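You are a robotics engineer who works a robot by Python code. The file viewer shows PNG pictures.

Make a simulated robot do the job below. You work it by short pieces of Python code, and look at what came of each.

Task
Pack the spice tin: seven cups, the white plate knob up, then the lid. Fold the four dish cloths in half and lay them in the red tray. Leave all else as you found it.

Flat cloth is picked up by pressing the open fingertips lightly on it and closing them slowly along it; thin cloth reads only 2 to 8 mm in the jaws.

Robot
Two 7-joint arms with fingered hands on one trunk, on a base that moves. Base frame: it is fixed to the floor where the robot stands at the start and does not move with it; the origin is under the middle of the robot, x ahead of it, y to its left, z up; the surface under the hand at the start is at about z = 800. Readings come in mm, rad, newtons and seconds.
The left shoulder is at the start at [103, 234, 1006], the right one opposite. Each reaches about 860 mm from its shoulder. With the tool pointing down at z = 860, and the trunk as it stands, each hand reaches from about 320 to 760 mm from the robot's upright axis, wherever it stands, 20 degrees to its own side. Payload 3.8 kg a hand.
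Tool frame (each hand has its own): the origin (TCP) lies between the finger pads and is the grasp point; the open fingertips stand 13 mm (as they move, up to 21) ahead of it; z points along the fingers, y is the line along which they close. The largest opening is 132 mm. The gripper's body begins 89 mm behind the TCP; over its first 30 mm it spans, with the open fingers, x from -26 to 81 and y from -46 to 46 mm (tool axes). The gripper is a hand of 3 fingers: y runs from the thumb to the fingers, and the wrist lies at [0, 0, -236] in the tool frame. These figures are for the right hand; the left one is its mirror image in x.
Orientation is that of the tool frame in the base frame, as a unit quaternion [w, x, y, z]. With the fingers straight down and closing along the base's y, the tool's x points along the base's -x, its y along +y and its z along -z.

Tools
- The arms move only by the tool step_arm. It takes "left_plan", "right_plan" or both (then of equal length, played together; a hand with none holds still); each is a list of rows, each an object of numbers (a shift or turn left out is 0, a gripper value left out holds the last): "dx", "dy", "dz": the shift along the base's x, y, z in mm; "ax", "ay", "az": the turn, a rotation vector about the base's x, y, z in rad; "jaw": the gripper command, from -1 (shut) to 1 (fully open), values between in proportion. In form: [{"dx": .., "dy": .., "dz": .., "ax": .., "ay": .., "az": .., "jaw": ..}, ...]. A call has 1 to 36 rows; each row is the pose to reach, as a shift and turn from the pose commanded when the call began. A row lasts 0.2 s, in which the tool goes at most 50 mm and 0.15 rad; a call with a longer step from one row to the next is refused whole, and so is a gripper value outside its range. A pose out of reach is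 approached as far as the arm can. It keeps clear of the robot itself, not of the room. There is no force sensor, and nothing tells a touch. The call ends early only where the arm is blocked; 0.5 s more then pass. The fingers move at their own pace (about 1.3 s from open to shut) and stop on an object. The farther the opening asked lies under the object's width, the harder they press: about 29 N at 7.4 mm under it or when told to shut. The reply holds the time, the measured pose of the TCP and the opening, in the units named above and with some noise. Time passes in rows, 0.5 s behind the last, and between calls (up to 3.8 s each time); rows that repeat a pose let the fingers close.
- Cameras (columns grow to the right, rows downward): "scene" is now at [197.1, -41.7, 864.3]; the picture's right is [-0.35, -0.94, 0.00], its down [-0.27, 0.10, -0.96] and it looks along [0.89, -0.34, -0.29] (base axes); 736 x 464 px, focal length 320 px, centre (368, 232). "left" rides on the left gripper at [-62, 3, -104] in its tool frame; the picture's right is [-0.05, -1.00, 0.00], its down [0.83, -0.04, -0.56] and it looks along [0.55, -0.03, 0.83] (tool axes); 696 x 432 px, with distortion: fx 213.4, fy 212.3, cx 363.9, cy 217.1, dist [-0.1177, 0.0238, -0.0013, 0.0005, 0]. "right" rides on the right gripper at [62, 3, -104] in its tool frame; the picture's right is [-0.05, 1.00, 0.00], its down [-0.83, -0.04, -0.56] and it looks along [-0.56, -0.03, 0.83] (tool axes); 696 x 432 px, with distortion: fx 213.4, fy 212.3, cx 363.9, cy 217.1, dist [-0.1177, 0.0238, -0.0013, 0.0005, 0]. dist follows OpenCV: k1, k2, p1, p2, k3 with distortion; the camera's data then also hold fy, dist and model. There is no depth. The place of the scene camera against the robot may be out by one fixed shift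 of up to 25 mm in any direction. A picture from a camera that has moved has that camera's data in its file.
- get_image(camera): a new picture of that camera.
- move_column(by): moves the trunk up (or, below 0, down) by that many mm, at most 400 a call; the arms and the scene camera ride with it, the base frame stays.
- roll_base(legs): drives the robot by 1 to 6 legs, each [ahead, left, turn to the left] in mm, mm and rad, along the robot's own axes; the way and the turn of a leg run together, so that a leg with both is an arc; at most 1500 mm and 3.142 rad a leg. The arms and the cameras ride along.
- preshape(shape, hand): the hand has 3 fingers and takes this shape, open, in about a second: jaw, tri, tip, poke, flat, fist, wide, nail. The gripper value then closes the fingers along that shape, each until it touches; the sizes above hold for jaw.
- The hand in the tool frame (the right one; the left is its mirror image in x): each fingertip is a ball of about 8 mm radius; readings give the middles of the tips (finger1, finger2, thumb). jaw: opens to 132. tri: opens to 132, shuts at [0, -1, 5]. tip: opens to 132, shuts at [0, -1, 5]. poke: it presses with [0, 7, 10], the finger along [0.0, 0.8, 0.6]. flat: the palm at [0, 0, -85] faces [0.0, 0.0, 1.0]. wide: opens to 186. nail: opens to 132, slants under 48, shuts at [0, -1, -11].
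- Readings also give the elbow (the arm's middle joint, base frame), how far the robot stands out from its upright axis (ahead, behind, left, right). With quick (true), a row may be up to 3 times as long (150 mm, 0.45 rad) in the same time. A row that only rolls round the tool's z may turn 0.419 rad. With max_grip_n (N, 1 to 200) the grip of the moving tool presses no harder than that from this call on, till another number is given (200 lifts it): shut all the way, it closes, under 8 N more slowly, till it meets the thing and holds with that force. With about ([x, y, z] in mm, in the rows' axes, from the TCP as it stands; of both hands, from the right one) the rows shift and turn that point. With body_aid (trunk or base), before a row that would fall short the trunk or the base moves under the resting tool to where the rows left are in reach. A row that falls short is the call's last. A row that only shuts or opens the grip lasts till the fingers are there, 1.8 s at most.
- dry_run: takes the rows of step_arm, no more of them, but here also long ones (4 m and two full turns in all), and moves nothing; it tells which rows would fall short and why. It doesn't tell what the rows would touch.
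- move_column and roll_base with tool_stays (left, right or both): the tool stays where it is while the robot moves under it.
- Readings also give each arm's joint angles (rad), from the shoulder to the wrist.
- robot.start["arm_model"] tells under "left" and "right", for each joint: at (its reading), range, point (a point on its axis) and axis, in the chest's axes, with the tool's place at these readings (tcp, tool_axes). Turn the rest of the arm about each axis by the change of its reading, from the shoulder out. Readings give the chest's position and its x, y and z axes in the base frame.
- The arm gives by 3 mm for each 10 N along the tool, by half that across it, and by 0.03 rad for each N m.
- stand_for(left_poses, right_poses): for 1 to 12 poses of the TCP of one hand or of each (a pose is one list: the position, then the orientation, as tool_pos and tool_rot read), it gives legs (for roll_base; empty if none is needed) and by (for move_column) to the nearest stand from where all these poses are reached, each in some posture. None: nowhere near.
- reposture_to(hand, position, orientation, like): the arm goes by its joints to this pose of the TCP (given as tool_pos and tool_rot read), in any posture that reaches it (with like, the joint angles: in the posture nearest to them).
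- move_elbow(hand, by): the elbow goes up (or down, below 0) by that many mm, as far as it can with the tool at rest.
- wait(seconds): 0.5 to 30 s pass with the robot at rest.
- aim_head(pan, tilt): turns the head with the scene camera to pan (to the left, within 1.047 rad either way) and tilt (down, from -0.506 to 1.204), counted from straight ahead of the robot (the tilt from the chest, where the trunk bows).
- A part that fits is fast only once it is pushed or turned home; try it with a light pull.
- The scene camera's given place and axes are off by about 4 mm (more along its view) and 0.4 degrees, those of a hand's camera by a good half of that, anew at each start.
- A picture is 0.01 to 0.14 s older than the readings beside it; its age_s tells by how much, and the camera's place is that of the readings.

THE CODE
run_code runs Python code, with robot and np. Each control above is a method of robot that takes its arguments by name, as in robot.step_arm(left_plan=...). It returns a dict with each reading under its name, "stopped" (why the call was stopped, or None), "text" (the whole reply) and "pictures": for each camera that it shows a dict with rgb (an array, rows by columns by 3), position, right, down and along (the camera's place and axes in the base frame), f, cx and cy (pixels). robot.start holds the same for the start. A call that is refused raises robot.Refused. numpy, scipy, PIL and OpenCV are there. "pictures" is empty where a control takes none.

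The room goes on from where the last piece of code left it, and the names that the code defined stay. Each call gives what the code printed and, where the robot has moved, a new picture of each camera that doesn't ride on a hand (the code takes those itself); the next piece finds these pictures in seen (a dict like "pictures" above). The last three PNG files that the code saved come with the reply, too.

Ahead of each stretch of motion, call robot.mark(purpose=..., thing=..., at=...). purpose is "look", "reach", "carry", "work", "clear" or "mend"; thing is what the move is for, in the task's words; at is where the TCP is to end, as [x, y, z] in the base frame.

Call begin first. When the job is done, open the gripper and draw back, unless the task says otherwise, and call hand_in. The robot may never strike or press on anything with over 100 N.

Request:
begin()

```text
The code runs in /workdir/runs/start0.
clock: 0.0
left_tool_pos: [438.1, 43.2, 915.6]
left_tool_rot: [-0.001, -0.001, 1.0, 0.0]
left_opening: 131.8
left_shape: jaw
left_fingertips: [[-11.5, 73.2, 4.9], [11.7, 74.0, 4.7], [0.4, -74.7, 4.0]]
left_joint angles: [2.086, 0.812, -0.899, 1.888, -1.372, 1.944, 0.023]
left_elbow: [410.4, 316.4, 1037.1]
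right_tool_pos: [396.9, -315.7, 995.3]
right_tool_rot: [0.0, 0.0, 1.0, 0.0]
right_opening: 131.9
right_shape: jaw
right_fingertips: [[11.6, 73.9, 4.7], [-11.4, 74.4, 5.5], [0.2, -74.9, 3.7]]
right_joint angles: [2.499, -0.136, 1.326, 2.04, 1.082, 2.011, 0.038]
right_elbow: [362.2, -55.6, 1093.8]
trunk travel left (down, up): [-300.0, 182.0]
robot x, y, heading: [-0.5, 2.1, -0.0]
stands out: [524.0, 289.0, 384.0, 402.0]
chest position: [54.8, 1.0, 1002.2]
chest axes: [[0.8433, 0.0, -0.5375], [0.0, 1.0, 0.0], [0.5375, 0.0, 0.8433]]
head pan, tilt: [-0.36, 0.297]
at 0 s; pictures: scene
```

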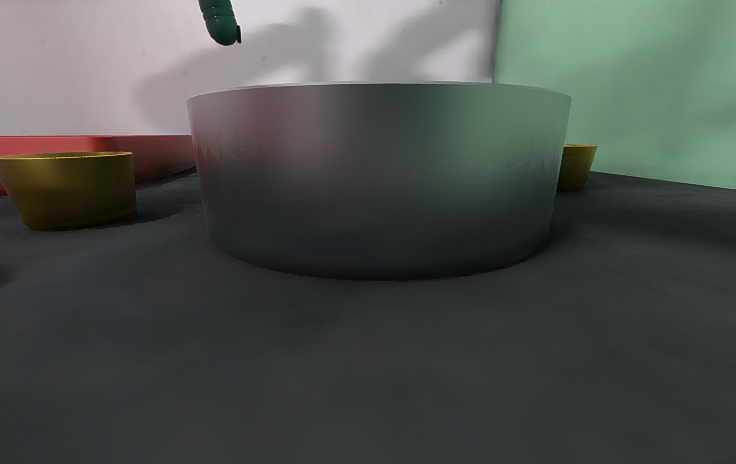

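```python
import numpy as np, cv2, json
from PIL import Image
for k,v in robot.start.items():
    if k not in('pictures','text'): print(k, v)
P={}
for c in ['left','right','scene']:
    r=robot.get_image(camera=c)
    p=r['pictures'][c]; P[c]=p
    print(c,{k:v for k,v in p.items() if k!='rgb'})
    if c!='scene': Image.fromarray(p['rgb']).resize((1392,864),Image.LANCZOS).save(c+'.png')
print(r['text'])
```

```text
stopped None
clock 0.0
left_tool_pos [438.1, 43.2, 915.6]
left_tool_rot [-0.001, -0.001, 1.0, 0.0]
left_opening 131.8
left_shape jaw
left_fingertips [[-11.5, 73.2, 4.9], [11.7, 74.0, 4.7], [0.4, -74.7, 4.0]]
left_joint angles [2.086, 0.812, -0.899, 1.888, -1.372, 1.944, 0.023]
left_elbow [410.4, 316.4, 1037.1]
right_tool_pos [396.9, -315.7, 995.3]
right_tool_rot [0.0, 0.0, 1.0, 0.0]
right_opening 131.9
right_shape jaw
right_fingertips [[11.6, 73.9, 4.7], [-11.4, 74.4, 5.5], [0.2, -74.9, 3.7]]
right_joint angles [2.499, -0.136, 1.326, 2.04, 1.082, 2.011, 0.038]
right_elbow [362.2, -55.6, 1093.8]
trunk travel left (down, up) [-300.0, 182.0]
robot x, y, heading [-0.5, 2.1, -0.0]
stands out [524.0, 289.0, 384.0, 402.0]
chest position [54.8, 1.0, 1002.2]
chest axes [[0.8433, 0.0, -0.5375], [0.0, 1.0, 0.0], [0.5375, 0.0, 0.8433]]
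head pan, tilt [-0.36, 0.297]
arm_model {'left': {'at': [2.08637, 0.8121, -0.89867, 1.88897, -1.37148, 1.94482, 0.02182], 'range': [[-1.15192, 2.96706], [-0.40143, 2.56563], [-2.56563, 2.56563], [0.03491, 2.51327], [-2.86234, 2.86234], [-2.00713, 2.00713], [-3.00197, 3.00197]], 'point': [[20.0, 173.9, 0.0], [37.7, 233.9, 29.1], [111.1, 266.9, 82.8], [283.1, 318.2, 222.8], [284.4, 231.1, 271.4], [241.6, 42.8, 331.7], [271.1, 42.8, 285.3]], 'axis': [[0.0, -0.9553, -0.2955], [-0.493, -0.2571, 0.8312], [-0.7585, -0.3411, -0.5553], [0.6512, -0.3618, -0.6671], [0.2119, 0.9308, -0.2979], [0.8432, -0.02, 0.5372], [-0.5373, -0.0003, 0.8434]], 'slides': [False, False, False, False, False, False, False], 'tcp': [368.5, 42.8, 132.3], 'tool_axes': [[-0.8434, -0.0018, -0.5373], [-0.0017, 1.0, -0.0007], [0.5373, 0.0003, -0.8434]]}, 'right': {'at': [2.49896, -0.13526, 1.32697, 2.04012, 1.08158, 2.00992, 0.03857], 'range': [[-1.15192, 2.96706], [-0.40143, 2.56563], [-2.56563, 2.56563], [0.03491, 2.51327], [-2.86234, 2.86234], [-2.00713, 2.00713], [-3.00197, 3.00197]], 'point': [[20.0, -173.9, 0.0], [32.2, -232.1, 35.1], [84.8, -172.4, 90.1], [209.0, -53.8, 239.5], [205.0, -133.0, 299.9], [164.7, -316.0, 376.2], [194.3, -316.0, 329.9]], 'axis': [[0.0, -0.9553, 0.2955], [0.8005, -0.1771, -0.5726], [0.5434, 0.6174, 0.5688], [0.8378, -0.3569, -0.4131], [-0.1994, -0.9045, 0.377], [0.8423, 0.0384, 0.5377], [0.5381, 0.0001, -0.8429]], 'slides': [False, False, False, False, False, False, False], 'tcp': [291.8, -316.0, 177.0], 'tool_axes': [[-0.8429, 0.0001, -0.5381], [0.0, 1.0, 0.0002], [0.5381, 0.0001, -0.8429]]}}
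left {'position': array([ 498.9,   46.2, 1019.7]), 'right': array([ 5.260e-02, -9.987e-01, -4.000e-04]), 'down': array([-0.8313, -0.0441,  0.5541]), 'along': array([-0.5533, -0.0288, -0.8325]), 'f': 213.4, 'cx': 363.9, 'cy': 217.1, 'fy': 212.3, 'dist': array([-0.1177,  0.0238, -0.0013,  0.0005,  0.    ]), 'model': 'radial', 'age_s': 0.037}
right {'position': array([ 334. , -310.2, 1097.7]), 'right': array([5.240e-02, 9.986e-01, 7.000e-04]), 'down': array([ 0.8303, -0.0439,  0.5555]), 'along': array([ 0.5548, -0.0285, -0.8315]), 'f': 213.4, 'cx': 363.9, 'cy': 217.1, 'fy': 212.3, 'dist': array([-0.1177,  0.0238, -0.0013,  0.0005,  0.    ]), 'model': 'radial', 'age_s': 0.053}
scene {'position': array([197.1, -41.7, 864.3]), 'right': array([-0.3527, -0.9358,  0.    ]), 'down': array([-0.2735,  0.1031, -0.9563]), 'along': array([ 0.8949, -0.3373, -0.2923]), 'f': 320.4, 'cx': 368.0, 'cy': 232.0, 'age_s': 0.05}
taken
at 0 s; pictures: left.png, right.png
```

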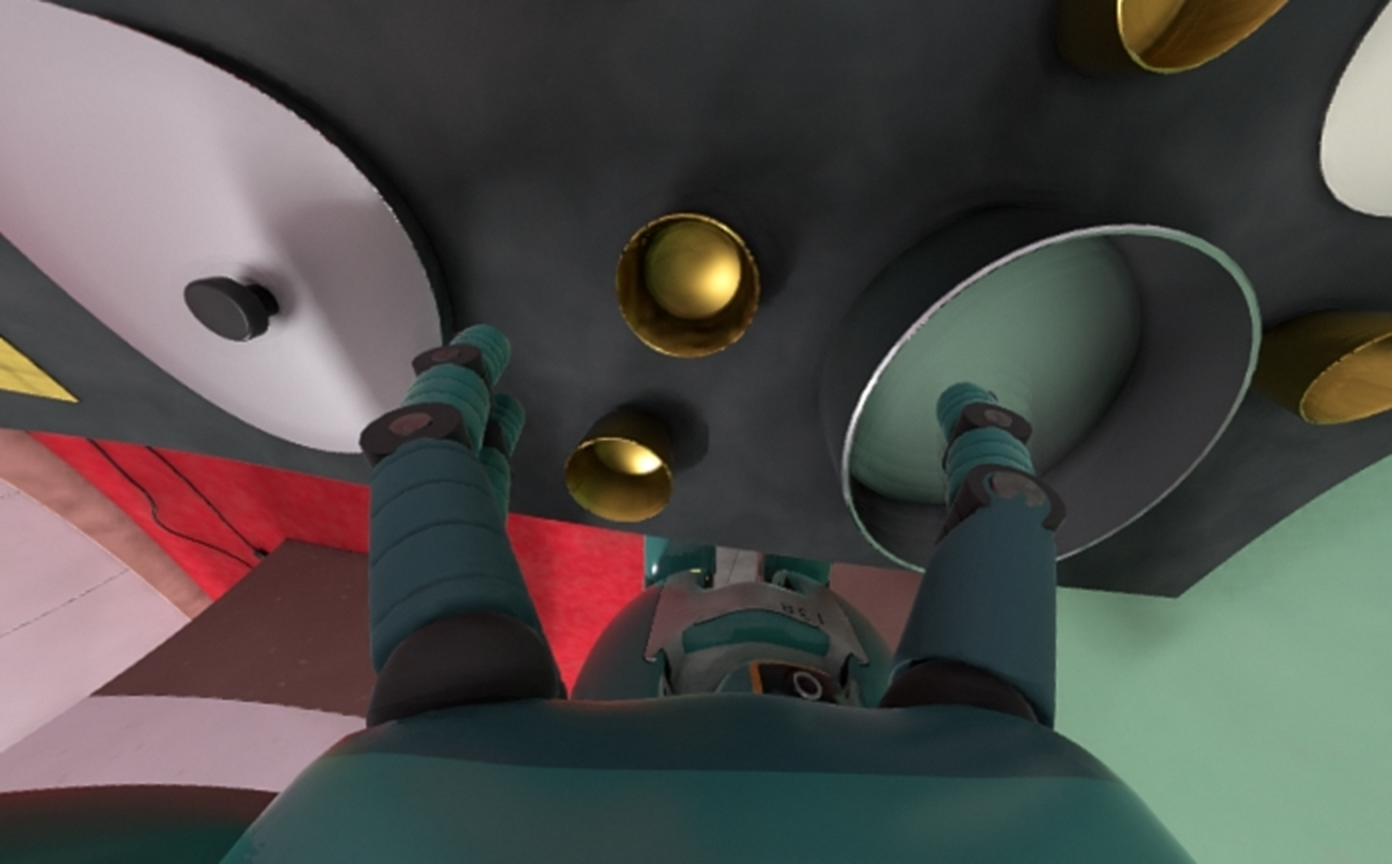

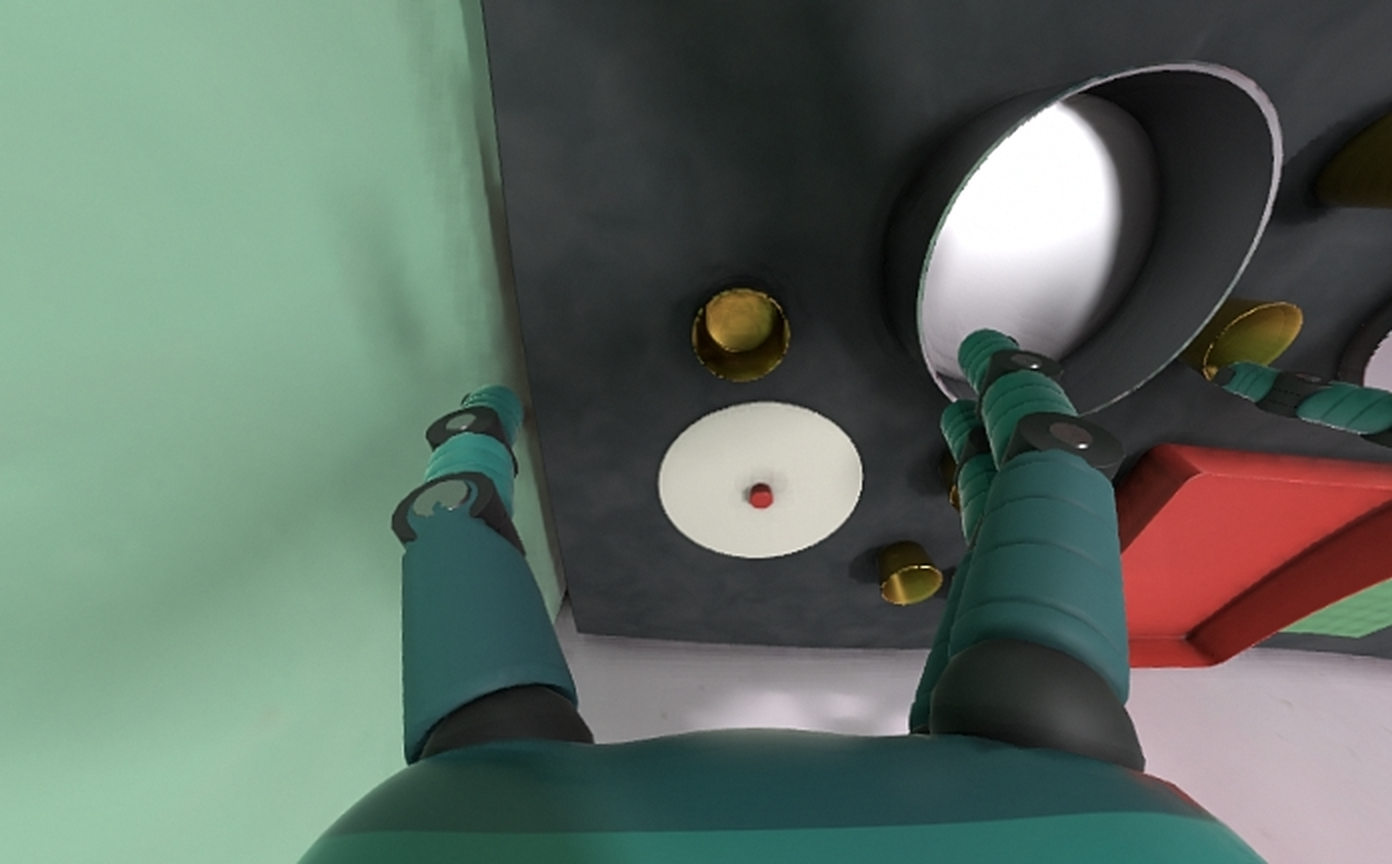

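```python
from scipy.spatial.transform import Rotation as Rot
import pickle, os
def ray(p,u,v):
    f=p['f']; fy=p.get('fy',f)
    if 'dist' in p and p['dist'] is not None:
        K=np.array([[f,0,p['cx']],[0,fy,p['cy']],[0,0,1.]])
        xy=cv2.undistortPointsIter(np.array([[[u,v]]],float),K,np.array(p['dist'],float),None,None,(cv2.TERM_CRITERIA_COUNT|cv2.TERM_CRITERIA_EPS,100,1e-9))[0,0]
    else: xy=np.array([(u-p['cx'])/f,(v-p['cy'])/fy])
    d=xy[0]*np.array(p['right'])+xy[1]*np.array(p['down'])+np.array(p['along'])
    return d/np.linalg.norm(d)
def onz(p,u,v,z):
    d=ray(p,u,v); o=np.array(p['position']); return o+d*(z-o[2])/d[2]
def proj(p,X):
    X=np.atleast_2d(np.array(X,float))-np.array(p['position'])
    c=np.stack([X@np.array(p['right']),X@np.array(p['down']),X@np.array(p['along'])],1)
    x=c[:,0]/c[:,2]; y=c[:,1]/c[:,2]
    f=p['f']; fy=p.get('fy',f)
    if 'dist' in p and p['dist'] is not None:
        k1,k2,p1,p2,k3=p['dist']; r2=x*x+y*y; s=1+k1*r2+k2*r2**2+k3*r2**3
        x,y=x*s+2*p1*x*y+p2*(r2+2*x*x), y*s+p1*(r2+2*y*y)+2*p2*x*y
    out=np.stack([f*x+p['cx'],fy*y+p['cy']],1)
    out[c[:,2]<=1]=-1e4
    return out
def tri(obs):
    A=np.zeros((3,3)); b=np.zeros(3)
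    for p,u,v in obs:
        d=ray(p,u,v); M=np.eye(3)-np.outer(d,d); A+=M; b+=M@np.array(p['position'])
    X=np.linalg.solve(A,b)
    return X,[float(np.linalg.norm(np.cross(X-np.array(p['position']),ray(p,u,v)))) for p,u,v in obs]
PICS={}
def snap(c,name=None,save=True,s=2):
    p=robot.get_image(camera=c)['pictures'][c]
    if name: PICS[name]=p
    if save:
        im=Image.fromarray(p['rgb']); im.resize((im.width*s,im.height*s),Image.LANCZOS).save((name or c)+'.png')
    return p
PICS['L0']=P['left'];PICS['R0']=P['right'];PICS['S0']=P['scene']
def show(r):
    for k,v in r.items():
        if k not in('pictures','text','arm_model','left_fingertips','right_fingertips'): print(k,v)
robot.mark(purpose='look',thing='the counter with the spice tin and dish cloths',at=[438,43,1095])
r=robot.move_column(by=180); show(r)
snap('left','L1');snap('right','R1');snap('scene','S1');print({k:v for k,v in PICS['S1'].items() if k!='rgb'})
```

```text
stopped None
clock 2.7
left_tool_pos [438.9, 43.4, 1092.2]
left_tool_rot [-0.001, -0.001, 1.0, 0.0]
left_opening 131.8
left_shape jaw
left_joint angles [1.719, 0.689, -1.023, 1.614, -1.433, 1.84, -0.251]
left_elbow [339.7, 314.2, 1244.7]
right_tool_pos [398.3, -315.8, 1171.5]
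right_tool_rot [-0.002, 0.001, 1.0, -0.001]
right_opening 131.9
right_shape jaw
right_joint angles [2.084, -0.195, 1.513, 1.803, 1.26, 2.007, 0.288]
right_elbow [294.9, -70.2, 1275.4]
trunk travel left (down, up) [-480.0, 2.0]
robot x, y, heading [-0.3, 2.1, -0.0]
stands out [526.0, 280.0, 380.0, 401.0]
chest position [-15.6, 0.3, 1182.1]
chest axes [[0.9913, 0.0, -0.1316], [0.0, 1.0, 0.0], [0.1316, 0.0, 0.9913]]
head pan, tilt [-0.36, 0.297]
{'position': array([ 220.4,  -41.7, 1078.9]), 'right': array([-3.526e-01, -9.358e-01,  4.000e-04]), 'down': array([-0.2747,  0.1031, -0.956 ]), 'along': array([ 0.8945, -0.3372, -0.2934]), 'f': 320.4, 'cx': 368.0, 'cy': 232.0, 'age_s': 0.038}
at 3 s; pictures: scene, L1.png, R1.png, S1.png
```

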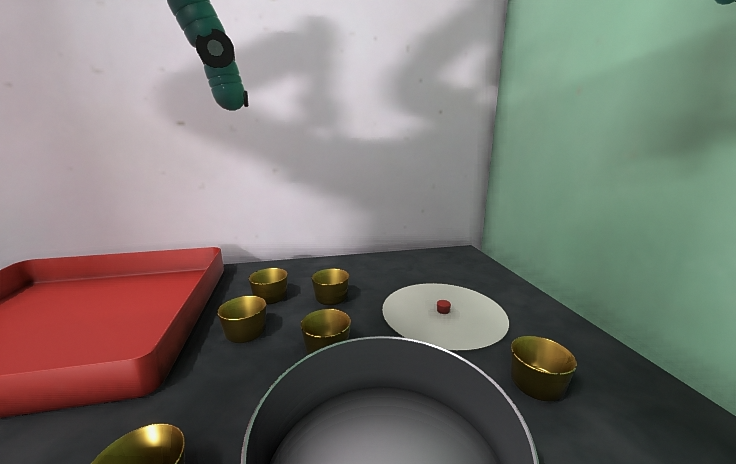

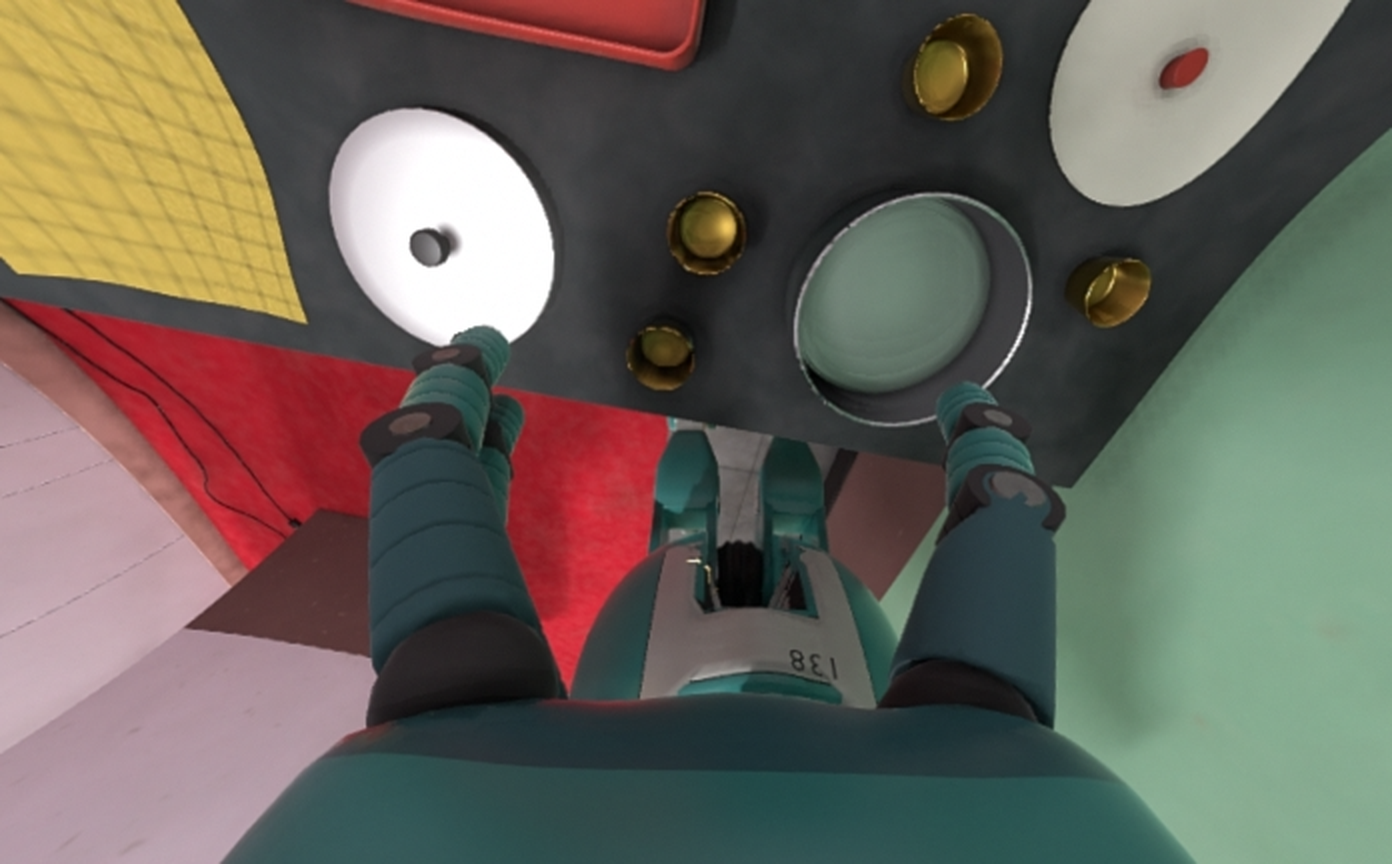

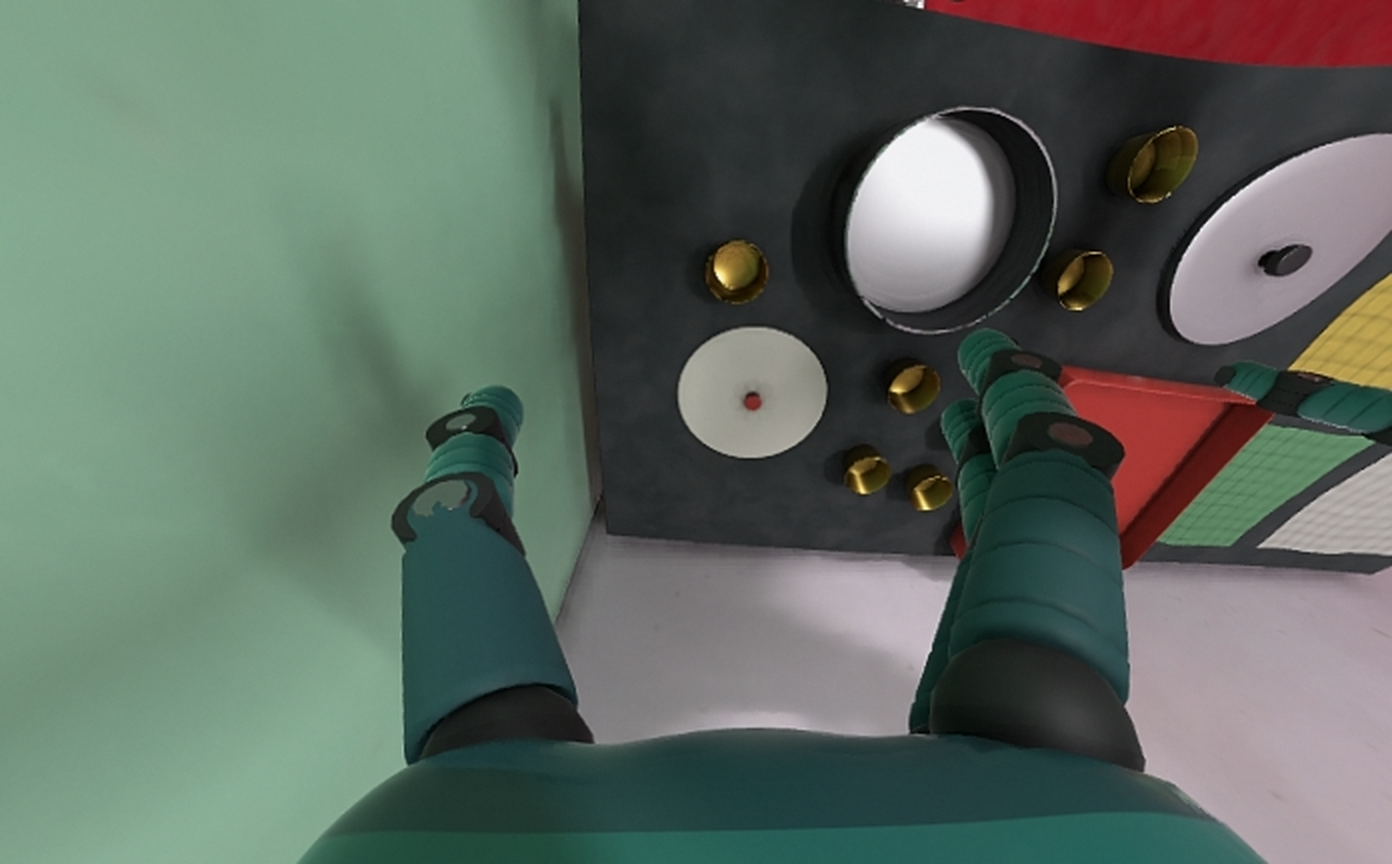

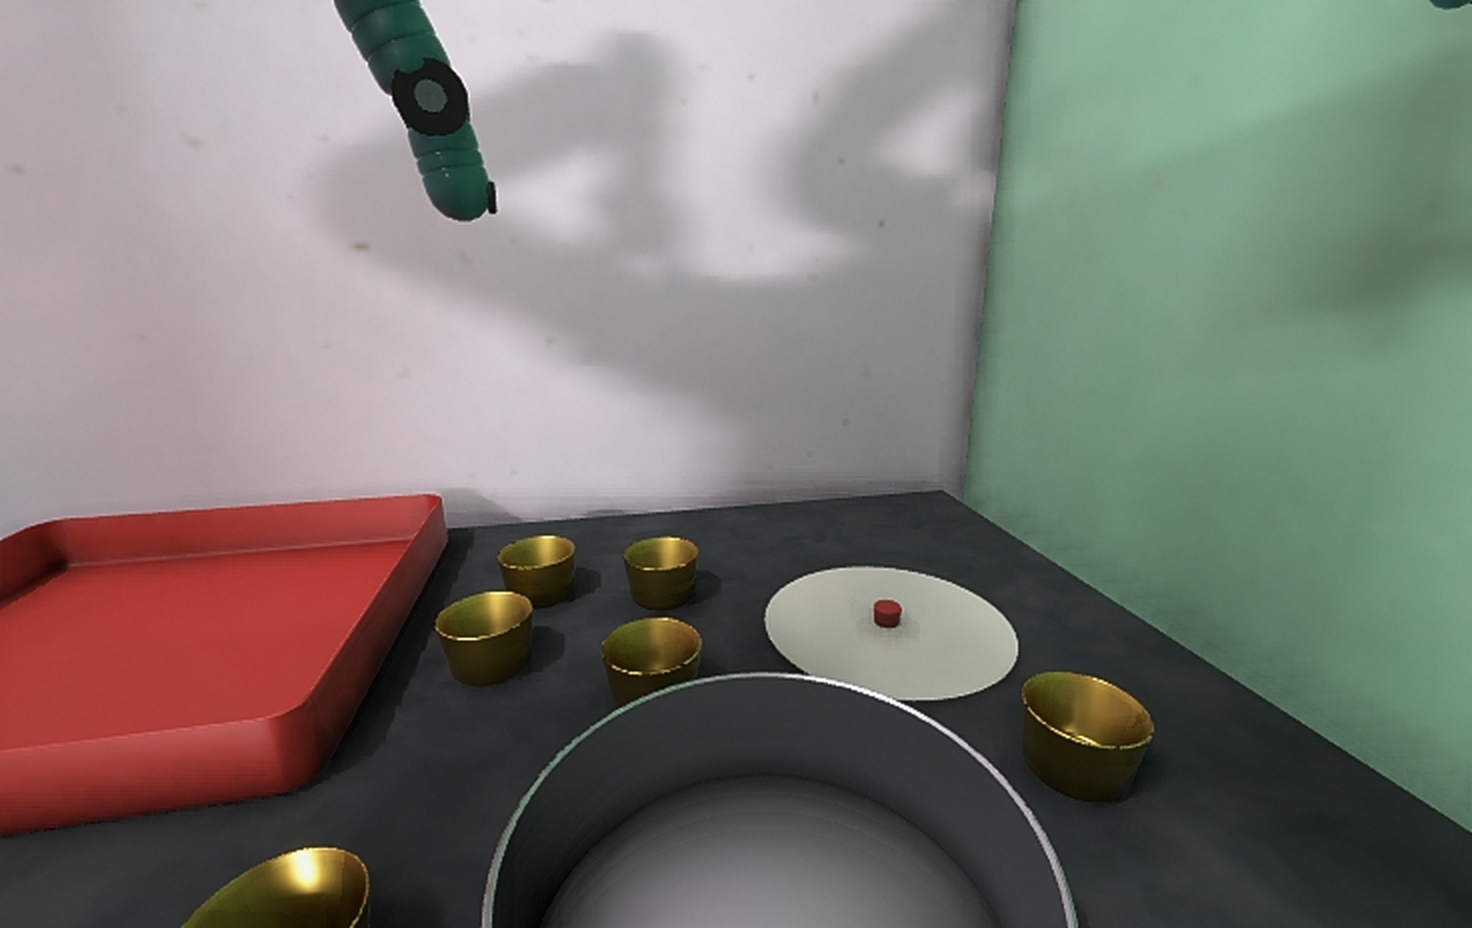

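```python
robot.mark(purpose='look',thing='the dish cloths and the red tray',at=[438,43,1092])
r=robot.aim_head(pan=0.75,tilt=0.62)
snap('scene','S2');print({k:v for k,v in PICS['S2'].items() if k!='rgb'})
```

```text
{'position': array([ 188.1,   74.4, 1042.3]), 'right': array([ 0.6814, -0.7319,  0.    ]), 'down': array([-0.4249, -0.3956, -0.8142]), 'along': array([ 0.5959,  0.5548, -0.5806]), 'f': 320.4, 'cx': 368.0, 'cy': 232.0, 'age_s': 0.039}
at 4 s; pictures: scene, S2.png
```

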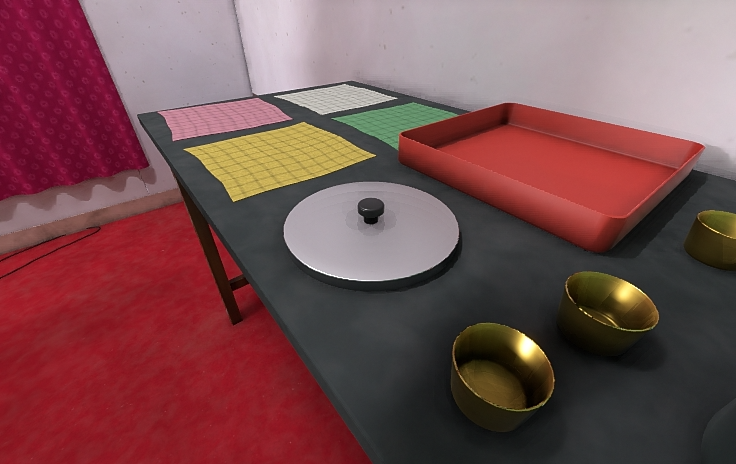

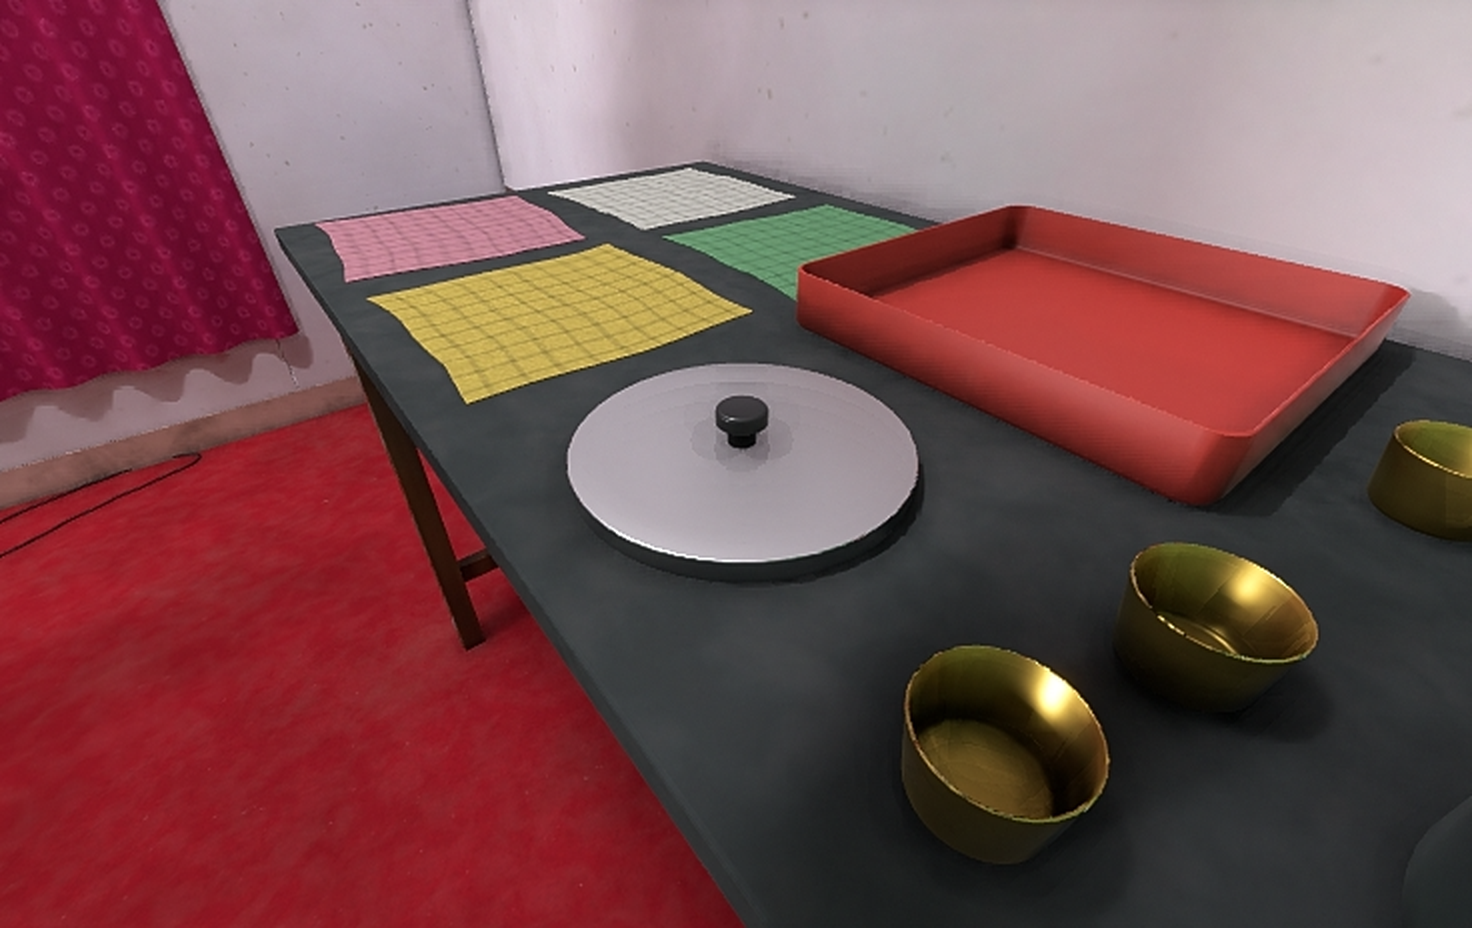

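```python
from PIL import ImageDraw
def ortho(p,z,x0,x1,y0,y1,s=1.0,grid=50,name=None):
    # picture: up = +x, left = +y
    xs=np.arange(x1,x0,-1/s); ys=np.arange(y1,y0,-1/s)
    X,Y=np.meshgrid(xs,ys,indexing='ij')
    Pw=np.stack([X.ravel(),Y.ravel(),np.full(X.size,z)],1)
    uv=proj(p,Pw)
    d=Pw-np.array(p['position']); cosang=(d@np.array(p['along']))/np.linalg.norm(d,axis=1)
    uv[cosang<0.33]=-1e4
    uv=uv.reshape(*X.shape,2).astype(np.float32)
    im=cv2.remap(np.ascontiguousarray(p['rgb']),uv[...,0],uv[...,1],cv2.INTER_CUBIC)
    I=Image.fromarray(im); D=ImageDraw.Draw(I,'RGBA')
    if grid:
        for x in np.arange(np.ceil(x0/grid)*grid,x1,grid):
            D.line([(0,(x1-x)*s),(I.width,(x1-x)*s)],fill=(0,255,255,70)); D.text((2,(x1-x)*s),'%d'%x,fill=(0,255,255,255))
        for y in np.arange(np.ceil(y0/grid)*grid,y1,grid):
            D.line([((y1-y)*s,0),((y1-y)*s,I.height)],fill=(0,255,255,70)); D.text(((y1-y)*s+2,2),'%d'%y,fill=(0,255,255,255))
    if name: I.save(name+'.png')
    return I
ortho(PICS['S2'],800,150,1000,-200,1400,s=0.9,grid=100,name='o1')
ortho(PICS['R1'],800,150,1000,-550,900,s=1,grid=100,name='o2')
ortho(PICS['L1'],800,150,800,-550,900,s=1,grid=100,name='o3')
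```

```text
at 4 s; pictures: o1.png, o2.png, o3.png
```

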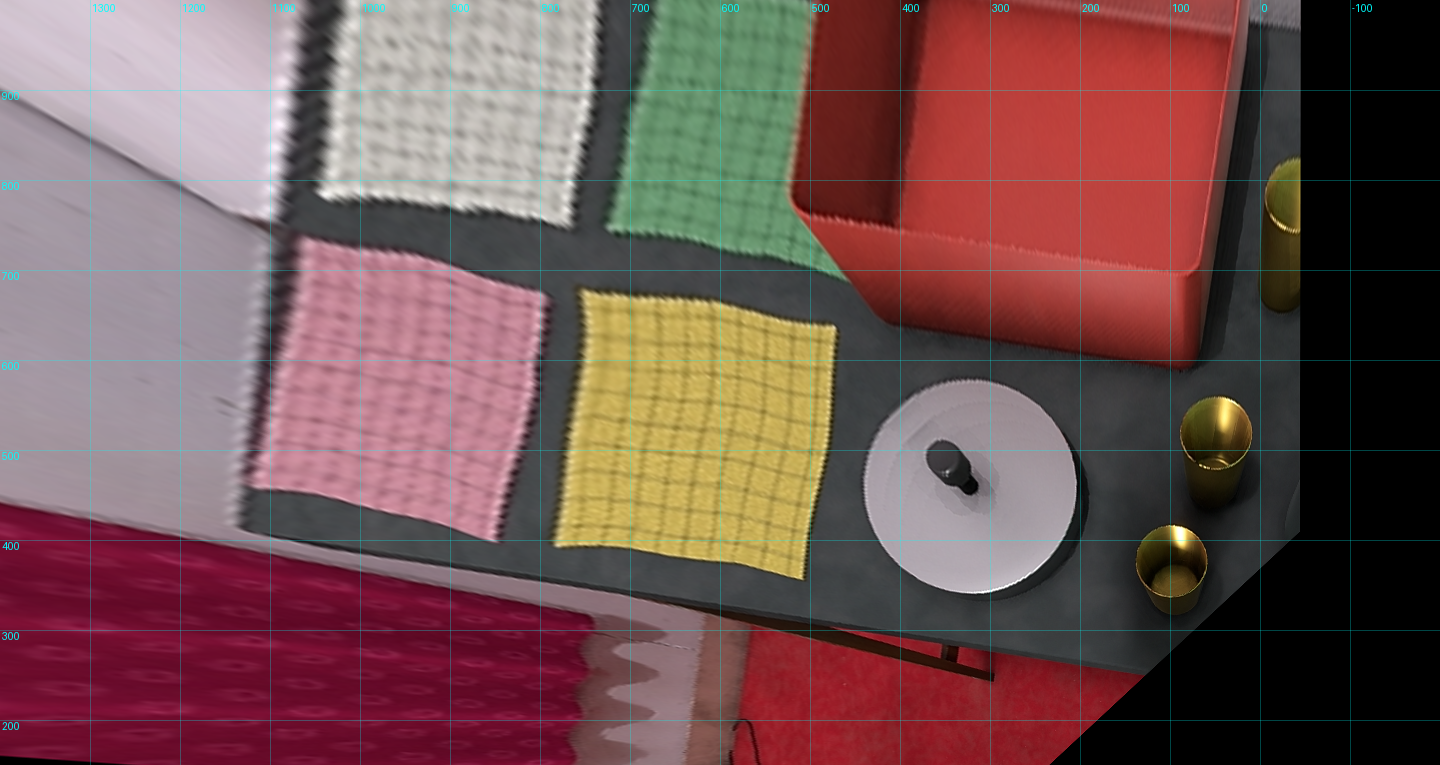

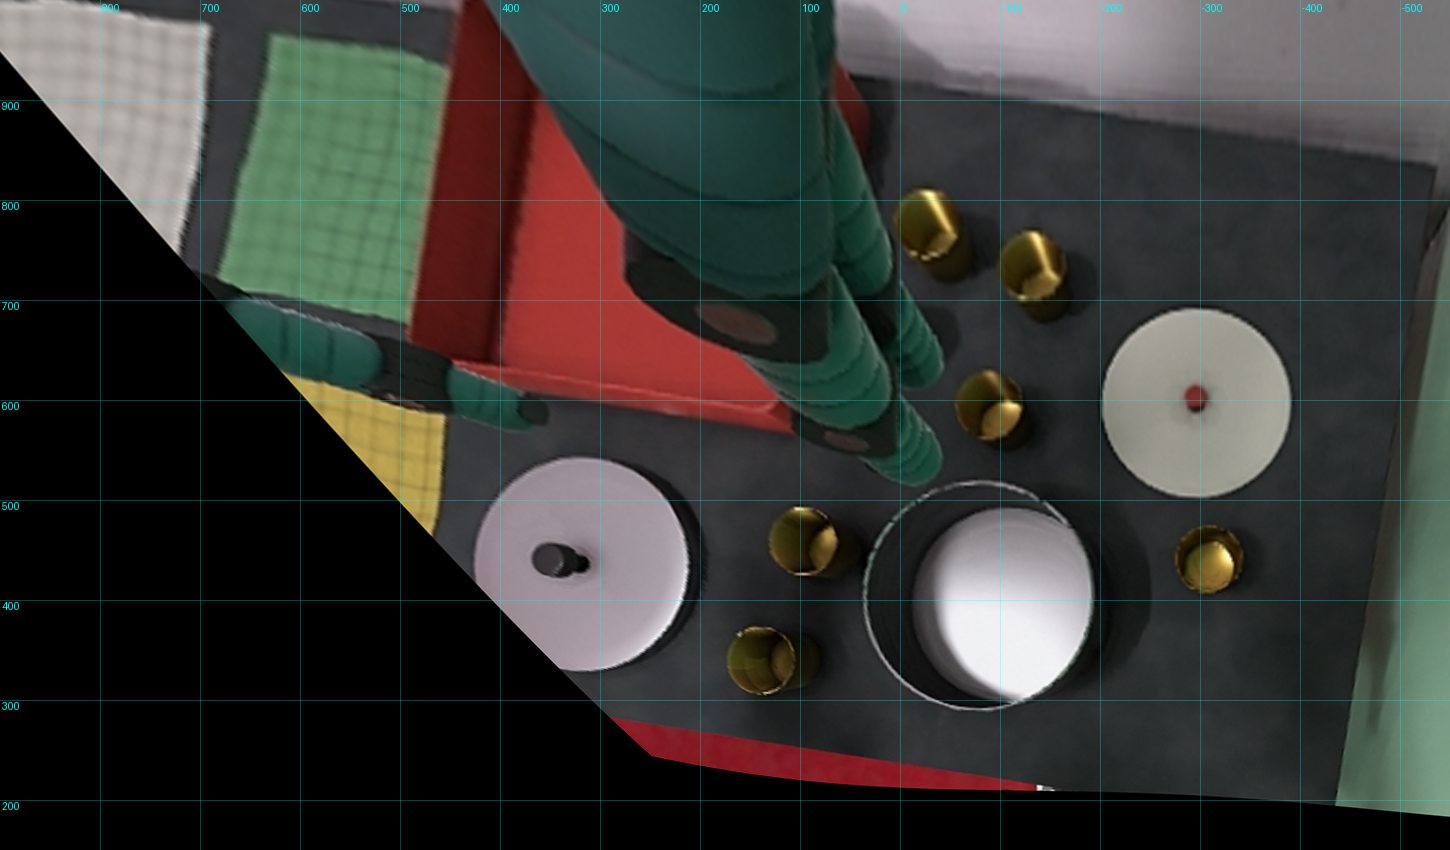

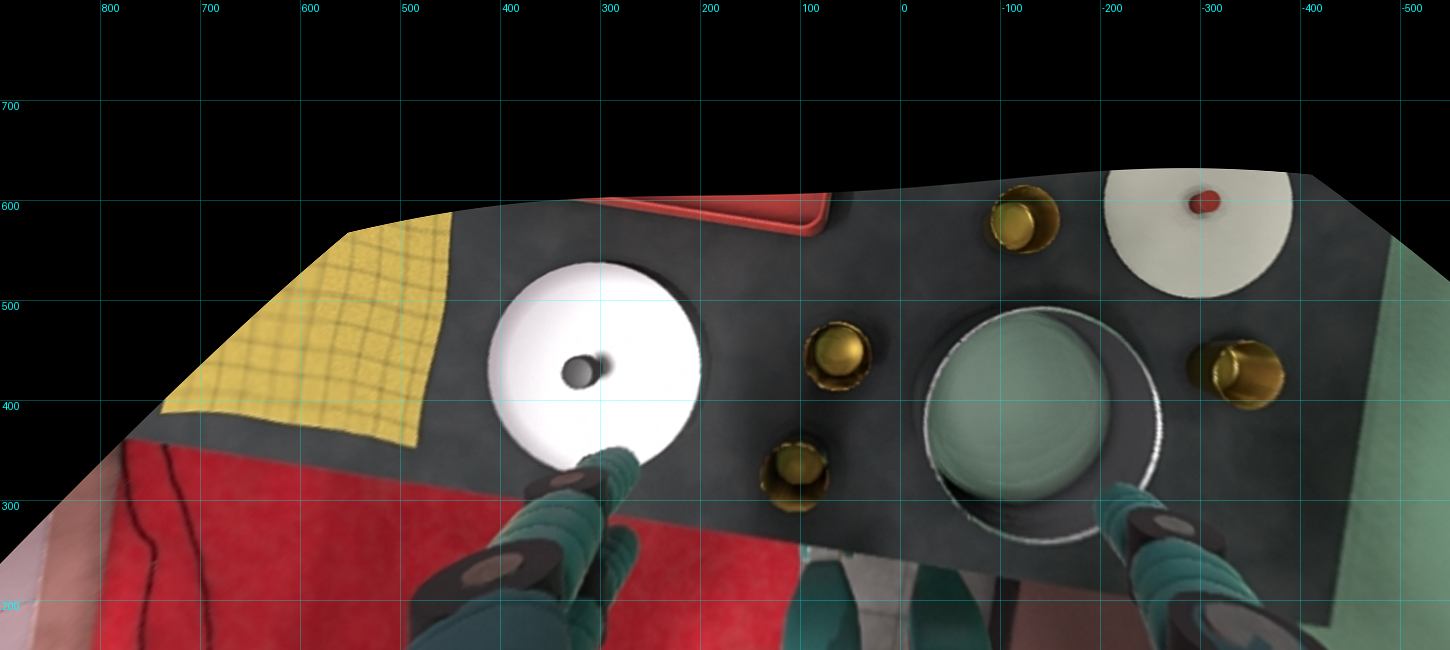

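```python
from scipy.optimize import least_squares
from scipy.ndimage import map_coordinates, gaussian_filter
def circ(c,n=90,a0=0,a1=2*np.pi):
    a=np.linspace(a0,a1,n,endpoint=False); return np.stack([c[0]+c[3]*np.cos(a),c[1]+c[3]*np.sin(a),np.full(n,c[2])],1)
def crop(p,u0,v0,u1,v1,s=6,curves=(),name=None,gamma=1.0,grid=0):
    im=p['rgb']
    if gamma!=1: im=(255*(im/255.)**gamma).astype(np.uint8)
    u0,v0,u1,v1=[int(a) for a in (u0,v0,u1,v1)]
    I=Image.fromarray(im).crop((u0,v0,u1,v1)).resize(((u1-u0)*s,(v1-v0)*s),Image.BICUBIC)
    D=ImageDraw.Draw(I,'RGBA')
    cols=[(255,0,255,255),(0,255,255,255),(255,60,60,255),(80,120,255,255)]
    for i,c in enumerate(curves):
        uv=proj(p,c)
        for u,v in uv:
            x=(u-u0+.5)*s;y=(v-v0+.5)*s; D.ellipse([x-1,y-1,x+1,y+1],fill=cols[i%4])
    if grid:
        for u in range(-(-u0//grid)*grid,u1,grid):
            D.line([((u-u0+.5)*s,0),((u-u0+.5)*s,I.height)],fill=(0,255,255,50)); D.text(((u-u0+.5)*s+2,0),str(u),fill=(0,255,255,255))
        for v in range(-(-v0//grid)*grid,v1,grid):
            D.line([(0,(v-v0+.5)*s),(I.width,(v-v0+.5)*s)],fill=(0,255,255,50)); D.text((0,(v-v0+.5)*s+2),str(v),fill=(0,255,255,255))
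    if name: I.save(name+'.png')
    return I
def mont(ims,name,cols=3):
    w=max(i.width for i in ims);h=max(i.height for i in ims); rows=-(-len(ims)//cols)
    M=Image.new('RGB',(w*cols,h*rows))
    for k,i in enumerate(ims): M.paste(i,((k%cols)*w,(k//cols)*h))
    M.save(name+'.png')
def around(p,c,size=400,curves=None,gamma=0.7,m=1.35,grid=0):
    uv=proj(p,circ(c)); cu,cv=(uv.max(0)+uv.min(0))/2; h=max((uv.max(0)-uv.min(0)))/2*m
    h=min(h,300)
    s=max(1,int(round(size/(2*h))))
    I=crop(p,cu-h,cv-h,cu+h,cv+h,s,curves if curves is not None else [circ(c,40)],gamma=gamma,grid=grid)
    return I.resize((size,size),Image.BICUBIC)
def fitpts(obs,c0,fix=None):
    # obs: list of (pic, Nx2 px)
    R=[(np.array(p['position']),np.array([ray(p,u,v) for u,v in pts])) for p,pts in obs]
    def res(c):
        out=[]
        for o,d in R:
            t=(c[2]-o[2])/d[:,2]; X=o+d*t[:,None]
            out.append((np.hypot(X[:,0]-c[0],X[:,1]-c[1])-c[3])*np.abs(d[:,2])**0.5)
        if fix: out.append(np.array([100*(c[k]-v) for k,v in fix.items()]))
        return np.concatenate(out)
    s=least_squares(res,c0,loss='soft_l1',f_scale=0.7); return s.x,np.sqrt(np.mean(s.fun**2))
def edgepts(p,c,mode='ridge',w=4,n=90,ch=None,thr=0):
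    g=p['rgb'].astype(float); g=g.mean(2) if ch is None else g@np.array(ch)
    g=gaussian_filter(g,0.5)
    uv=proj(p,circ(c,n)); uv2=proj(p,circ([c[0],c[1],c[2],c[3]+1],n)); out=[]
    t=np.roll(uv,-1,0)-np.roll(uv,1,0)
    for a,b,tt in zip(uv,uv2,t):
        if not(w+1<a[0]<g.shape[1]-w-2 and w+1<a[1]<g.shape[0]-w-2): continue
        nn=np.array([tt[1],-tt[0]]); nn/=np.linalg.norm(nn)+1e-9
        if nn@(b-a)<0: nn=-nn
        s=np.arange(-w-1.5,w+1.51,0.1); pr=map_coordinates(g,[a[1]+s*nn[1],a[0]+s*nn[0]],order=3,prefilter=False,mode='nearest')
        if mode=='ridge': sc=pr[15:-15]-np.maximum(pr[:-30],pr[30:])
        elif mode=='in': sc=pr[8:-22]-pr[22:-8]
        elif mode=='out': sc=pr[22:-8]-pr[8:-22]
        else: sc=np.abs(pr[8:-22]-pr[22:-8])
        k=np.argmax(sc)
        if sc[k]>thr and 0<k<len(sc)-1: out.append(a+s[15+k]*nn)
    return np.array(out).reshape(-1,2)
def autofit(pics,c0,mode,ws=(6,4,2.5,2),ch=None,thr=3,fix=None):
    c=np.array(c0,float)
    for w in ws:
        obs=[(p,edgepts(p,c,mode,w,ch=ch,thr=thr)) for p in pics]; obs=[o for o in obs if len(o[1])>3]
        c,e=fitpts(obs,c,fix)
    return c,e,[len(o[1]) for o in obs]
H=[PICS[k] for k in('L0','L1','R0','R1')]
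tin,e,n=autofit(H,[395,-112,872,97],'ridge'); print('tin',tin,e,n)
for k in('L0','L1','R0','R1'): print(k,autofit([PICS[k]],tin,'ridge',ws=(3,2),fix={2:tin[2]}))
plate,e,n=autofit(H,[597,-297,802,94],'in'); print('plate',plate,e,n)
lid,e,n=autofit([PICS[k] for k in('L0','L1','R1')],[436,297,813,102],'in'); print('lid',lid,e,n)
mont([around(p,tin,480,m=1.15) for p in H]+[around(PICS['R1'],plate,480),around(PICS['L1'],lid,480)],'m')
```

```text
tin [ 395.31097643 -109.94349784  864.75863653   97.81876445] 1.045458891412804 [65, 85, 48, 62]
L0 (array([ 397.7210104 , -108.67743222,  864.75863793,   96.11979978]), np.float64(0.17208461345633436), [78])
L1 (array([ 395.36999579, -111.47815586,  864.75863986,   97.56801455]), np.float64(0.5368150457452654), [87])
R0 (array([ 394.66796557, -109.25933505,  864.75863849,   97.62499854]), np.float64(0.3256274508339166), [53])
R1 (array([ 394.96240985, -109.5323467 ,  864.75863757,   98.18098065]), np.float64(0.30847269342270073), [62])
plate [ 595.62855183 -295.58217072  802.07079854   93.6679595 ] 0.6999634516860004 [6, 55, 90, 90]
lid [434.39890464 295.51529057 816.71418561 101.94157618] 1.1079473511181421 [16, 84, 72]
at 4 s; pictures: m.png
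```

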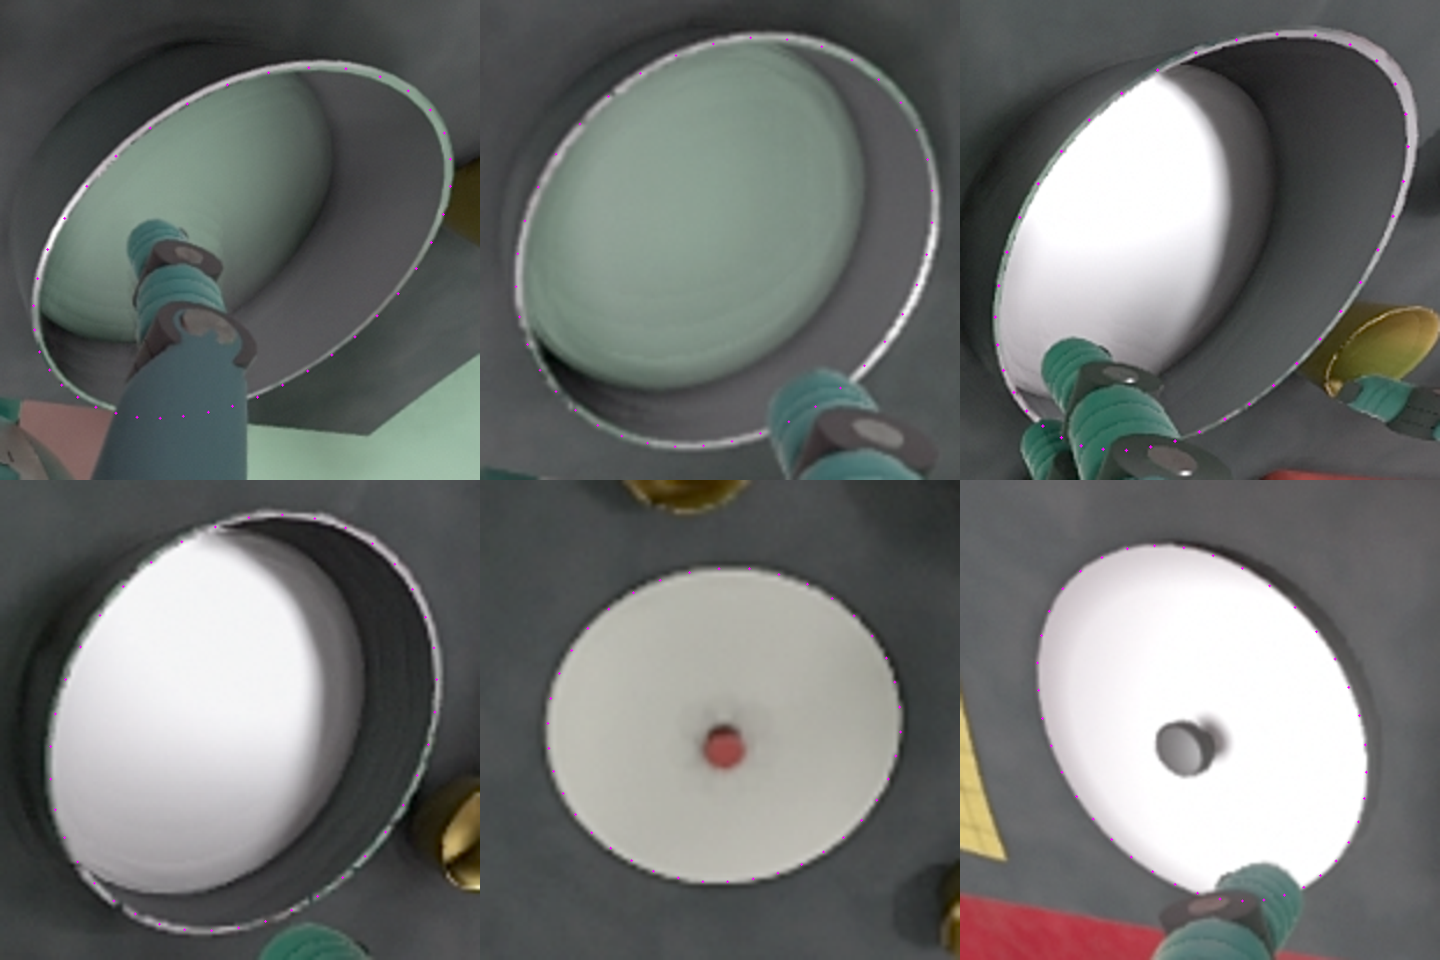

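```python
yel=[0.6,0.5,-1.1]
# scene offset from the tin rim and plate in S0,S1,S2
def shifted(p,d):
    q=dict(p); q['position']=np.array(p['position'])+np.array(d); return q
t1,e,n=autofit([PICS['S1']],[410,-110,850,97],'ridge',ws=(14,8,4,2),fix={3:97.5}); print('S1 tin',t1,e,n)
p1,e,n=autofit([PICS['S1']],[640,-310,800,100],'in',ws=(14,8,4,2),fix={2:802}); print('S1 plate',p1,e,n)
p1,e,n=autofit([PICS['S1']],p1,'in',ws=(4,2),fix={3:93.7}); print('S1 plate',p1,e,n)
l2,e,n=autofit([PICS['S2']],[460,322,800,118],'in',ws=(8,4,2),fix={2:800}); l2,e,n=autofit([PICS['S2']],l2,'in',ws=(2,),fix={3:102}); print('S2 lid',l2,e,n)
cups0={'a':[447,61,835,31],'b':[338,100,835,31],'c':[432,-311,835,31],'d':[574,-107,835,31]}
ims=[]
for k,c in cups0.items():
    for h in('L0','L1','R0','R1'):
        uv=proj(PICS[h],c[:3])[0]
        if 0<uv[0]<696 and 0<uv[1]<432: ims.append(around(PICS[h],c,300,m=1.7))
        else: ims.append(Image.new('RGB',(300,300)))
mont(ims,'m',4)
```

```text
S1 tin [ 386.85635143 -119.07155033  881.05956206   97.49999727] 0.24738552845333847 [54]
S1 plate [ 612.23046798 -320.63979903  802.00000398  100.27887513] 0.4798978268646535 [88]
S1 plate [ 586.46503168 -302.30111833  820.20568503   93.69998957] 0.4455875630412859 [88]
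S2 lid [422.57007354 288.35155894 833.22723353 101.99999283] 0.31268324396484365 [90]
at 4 s; pictures: m.png
```

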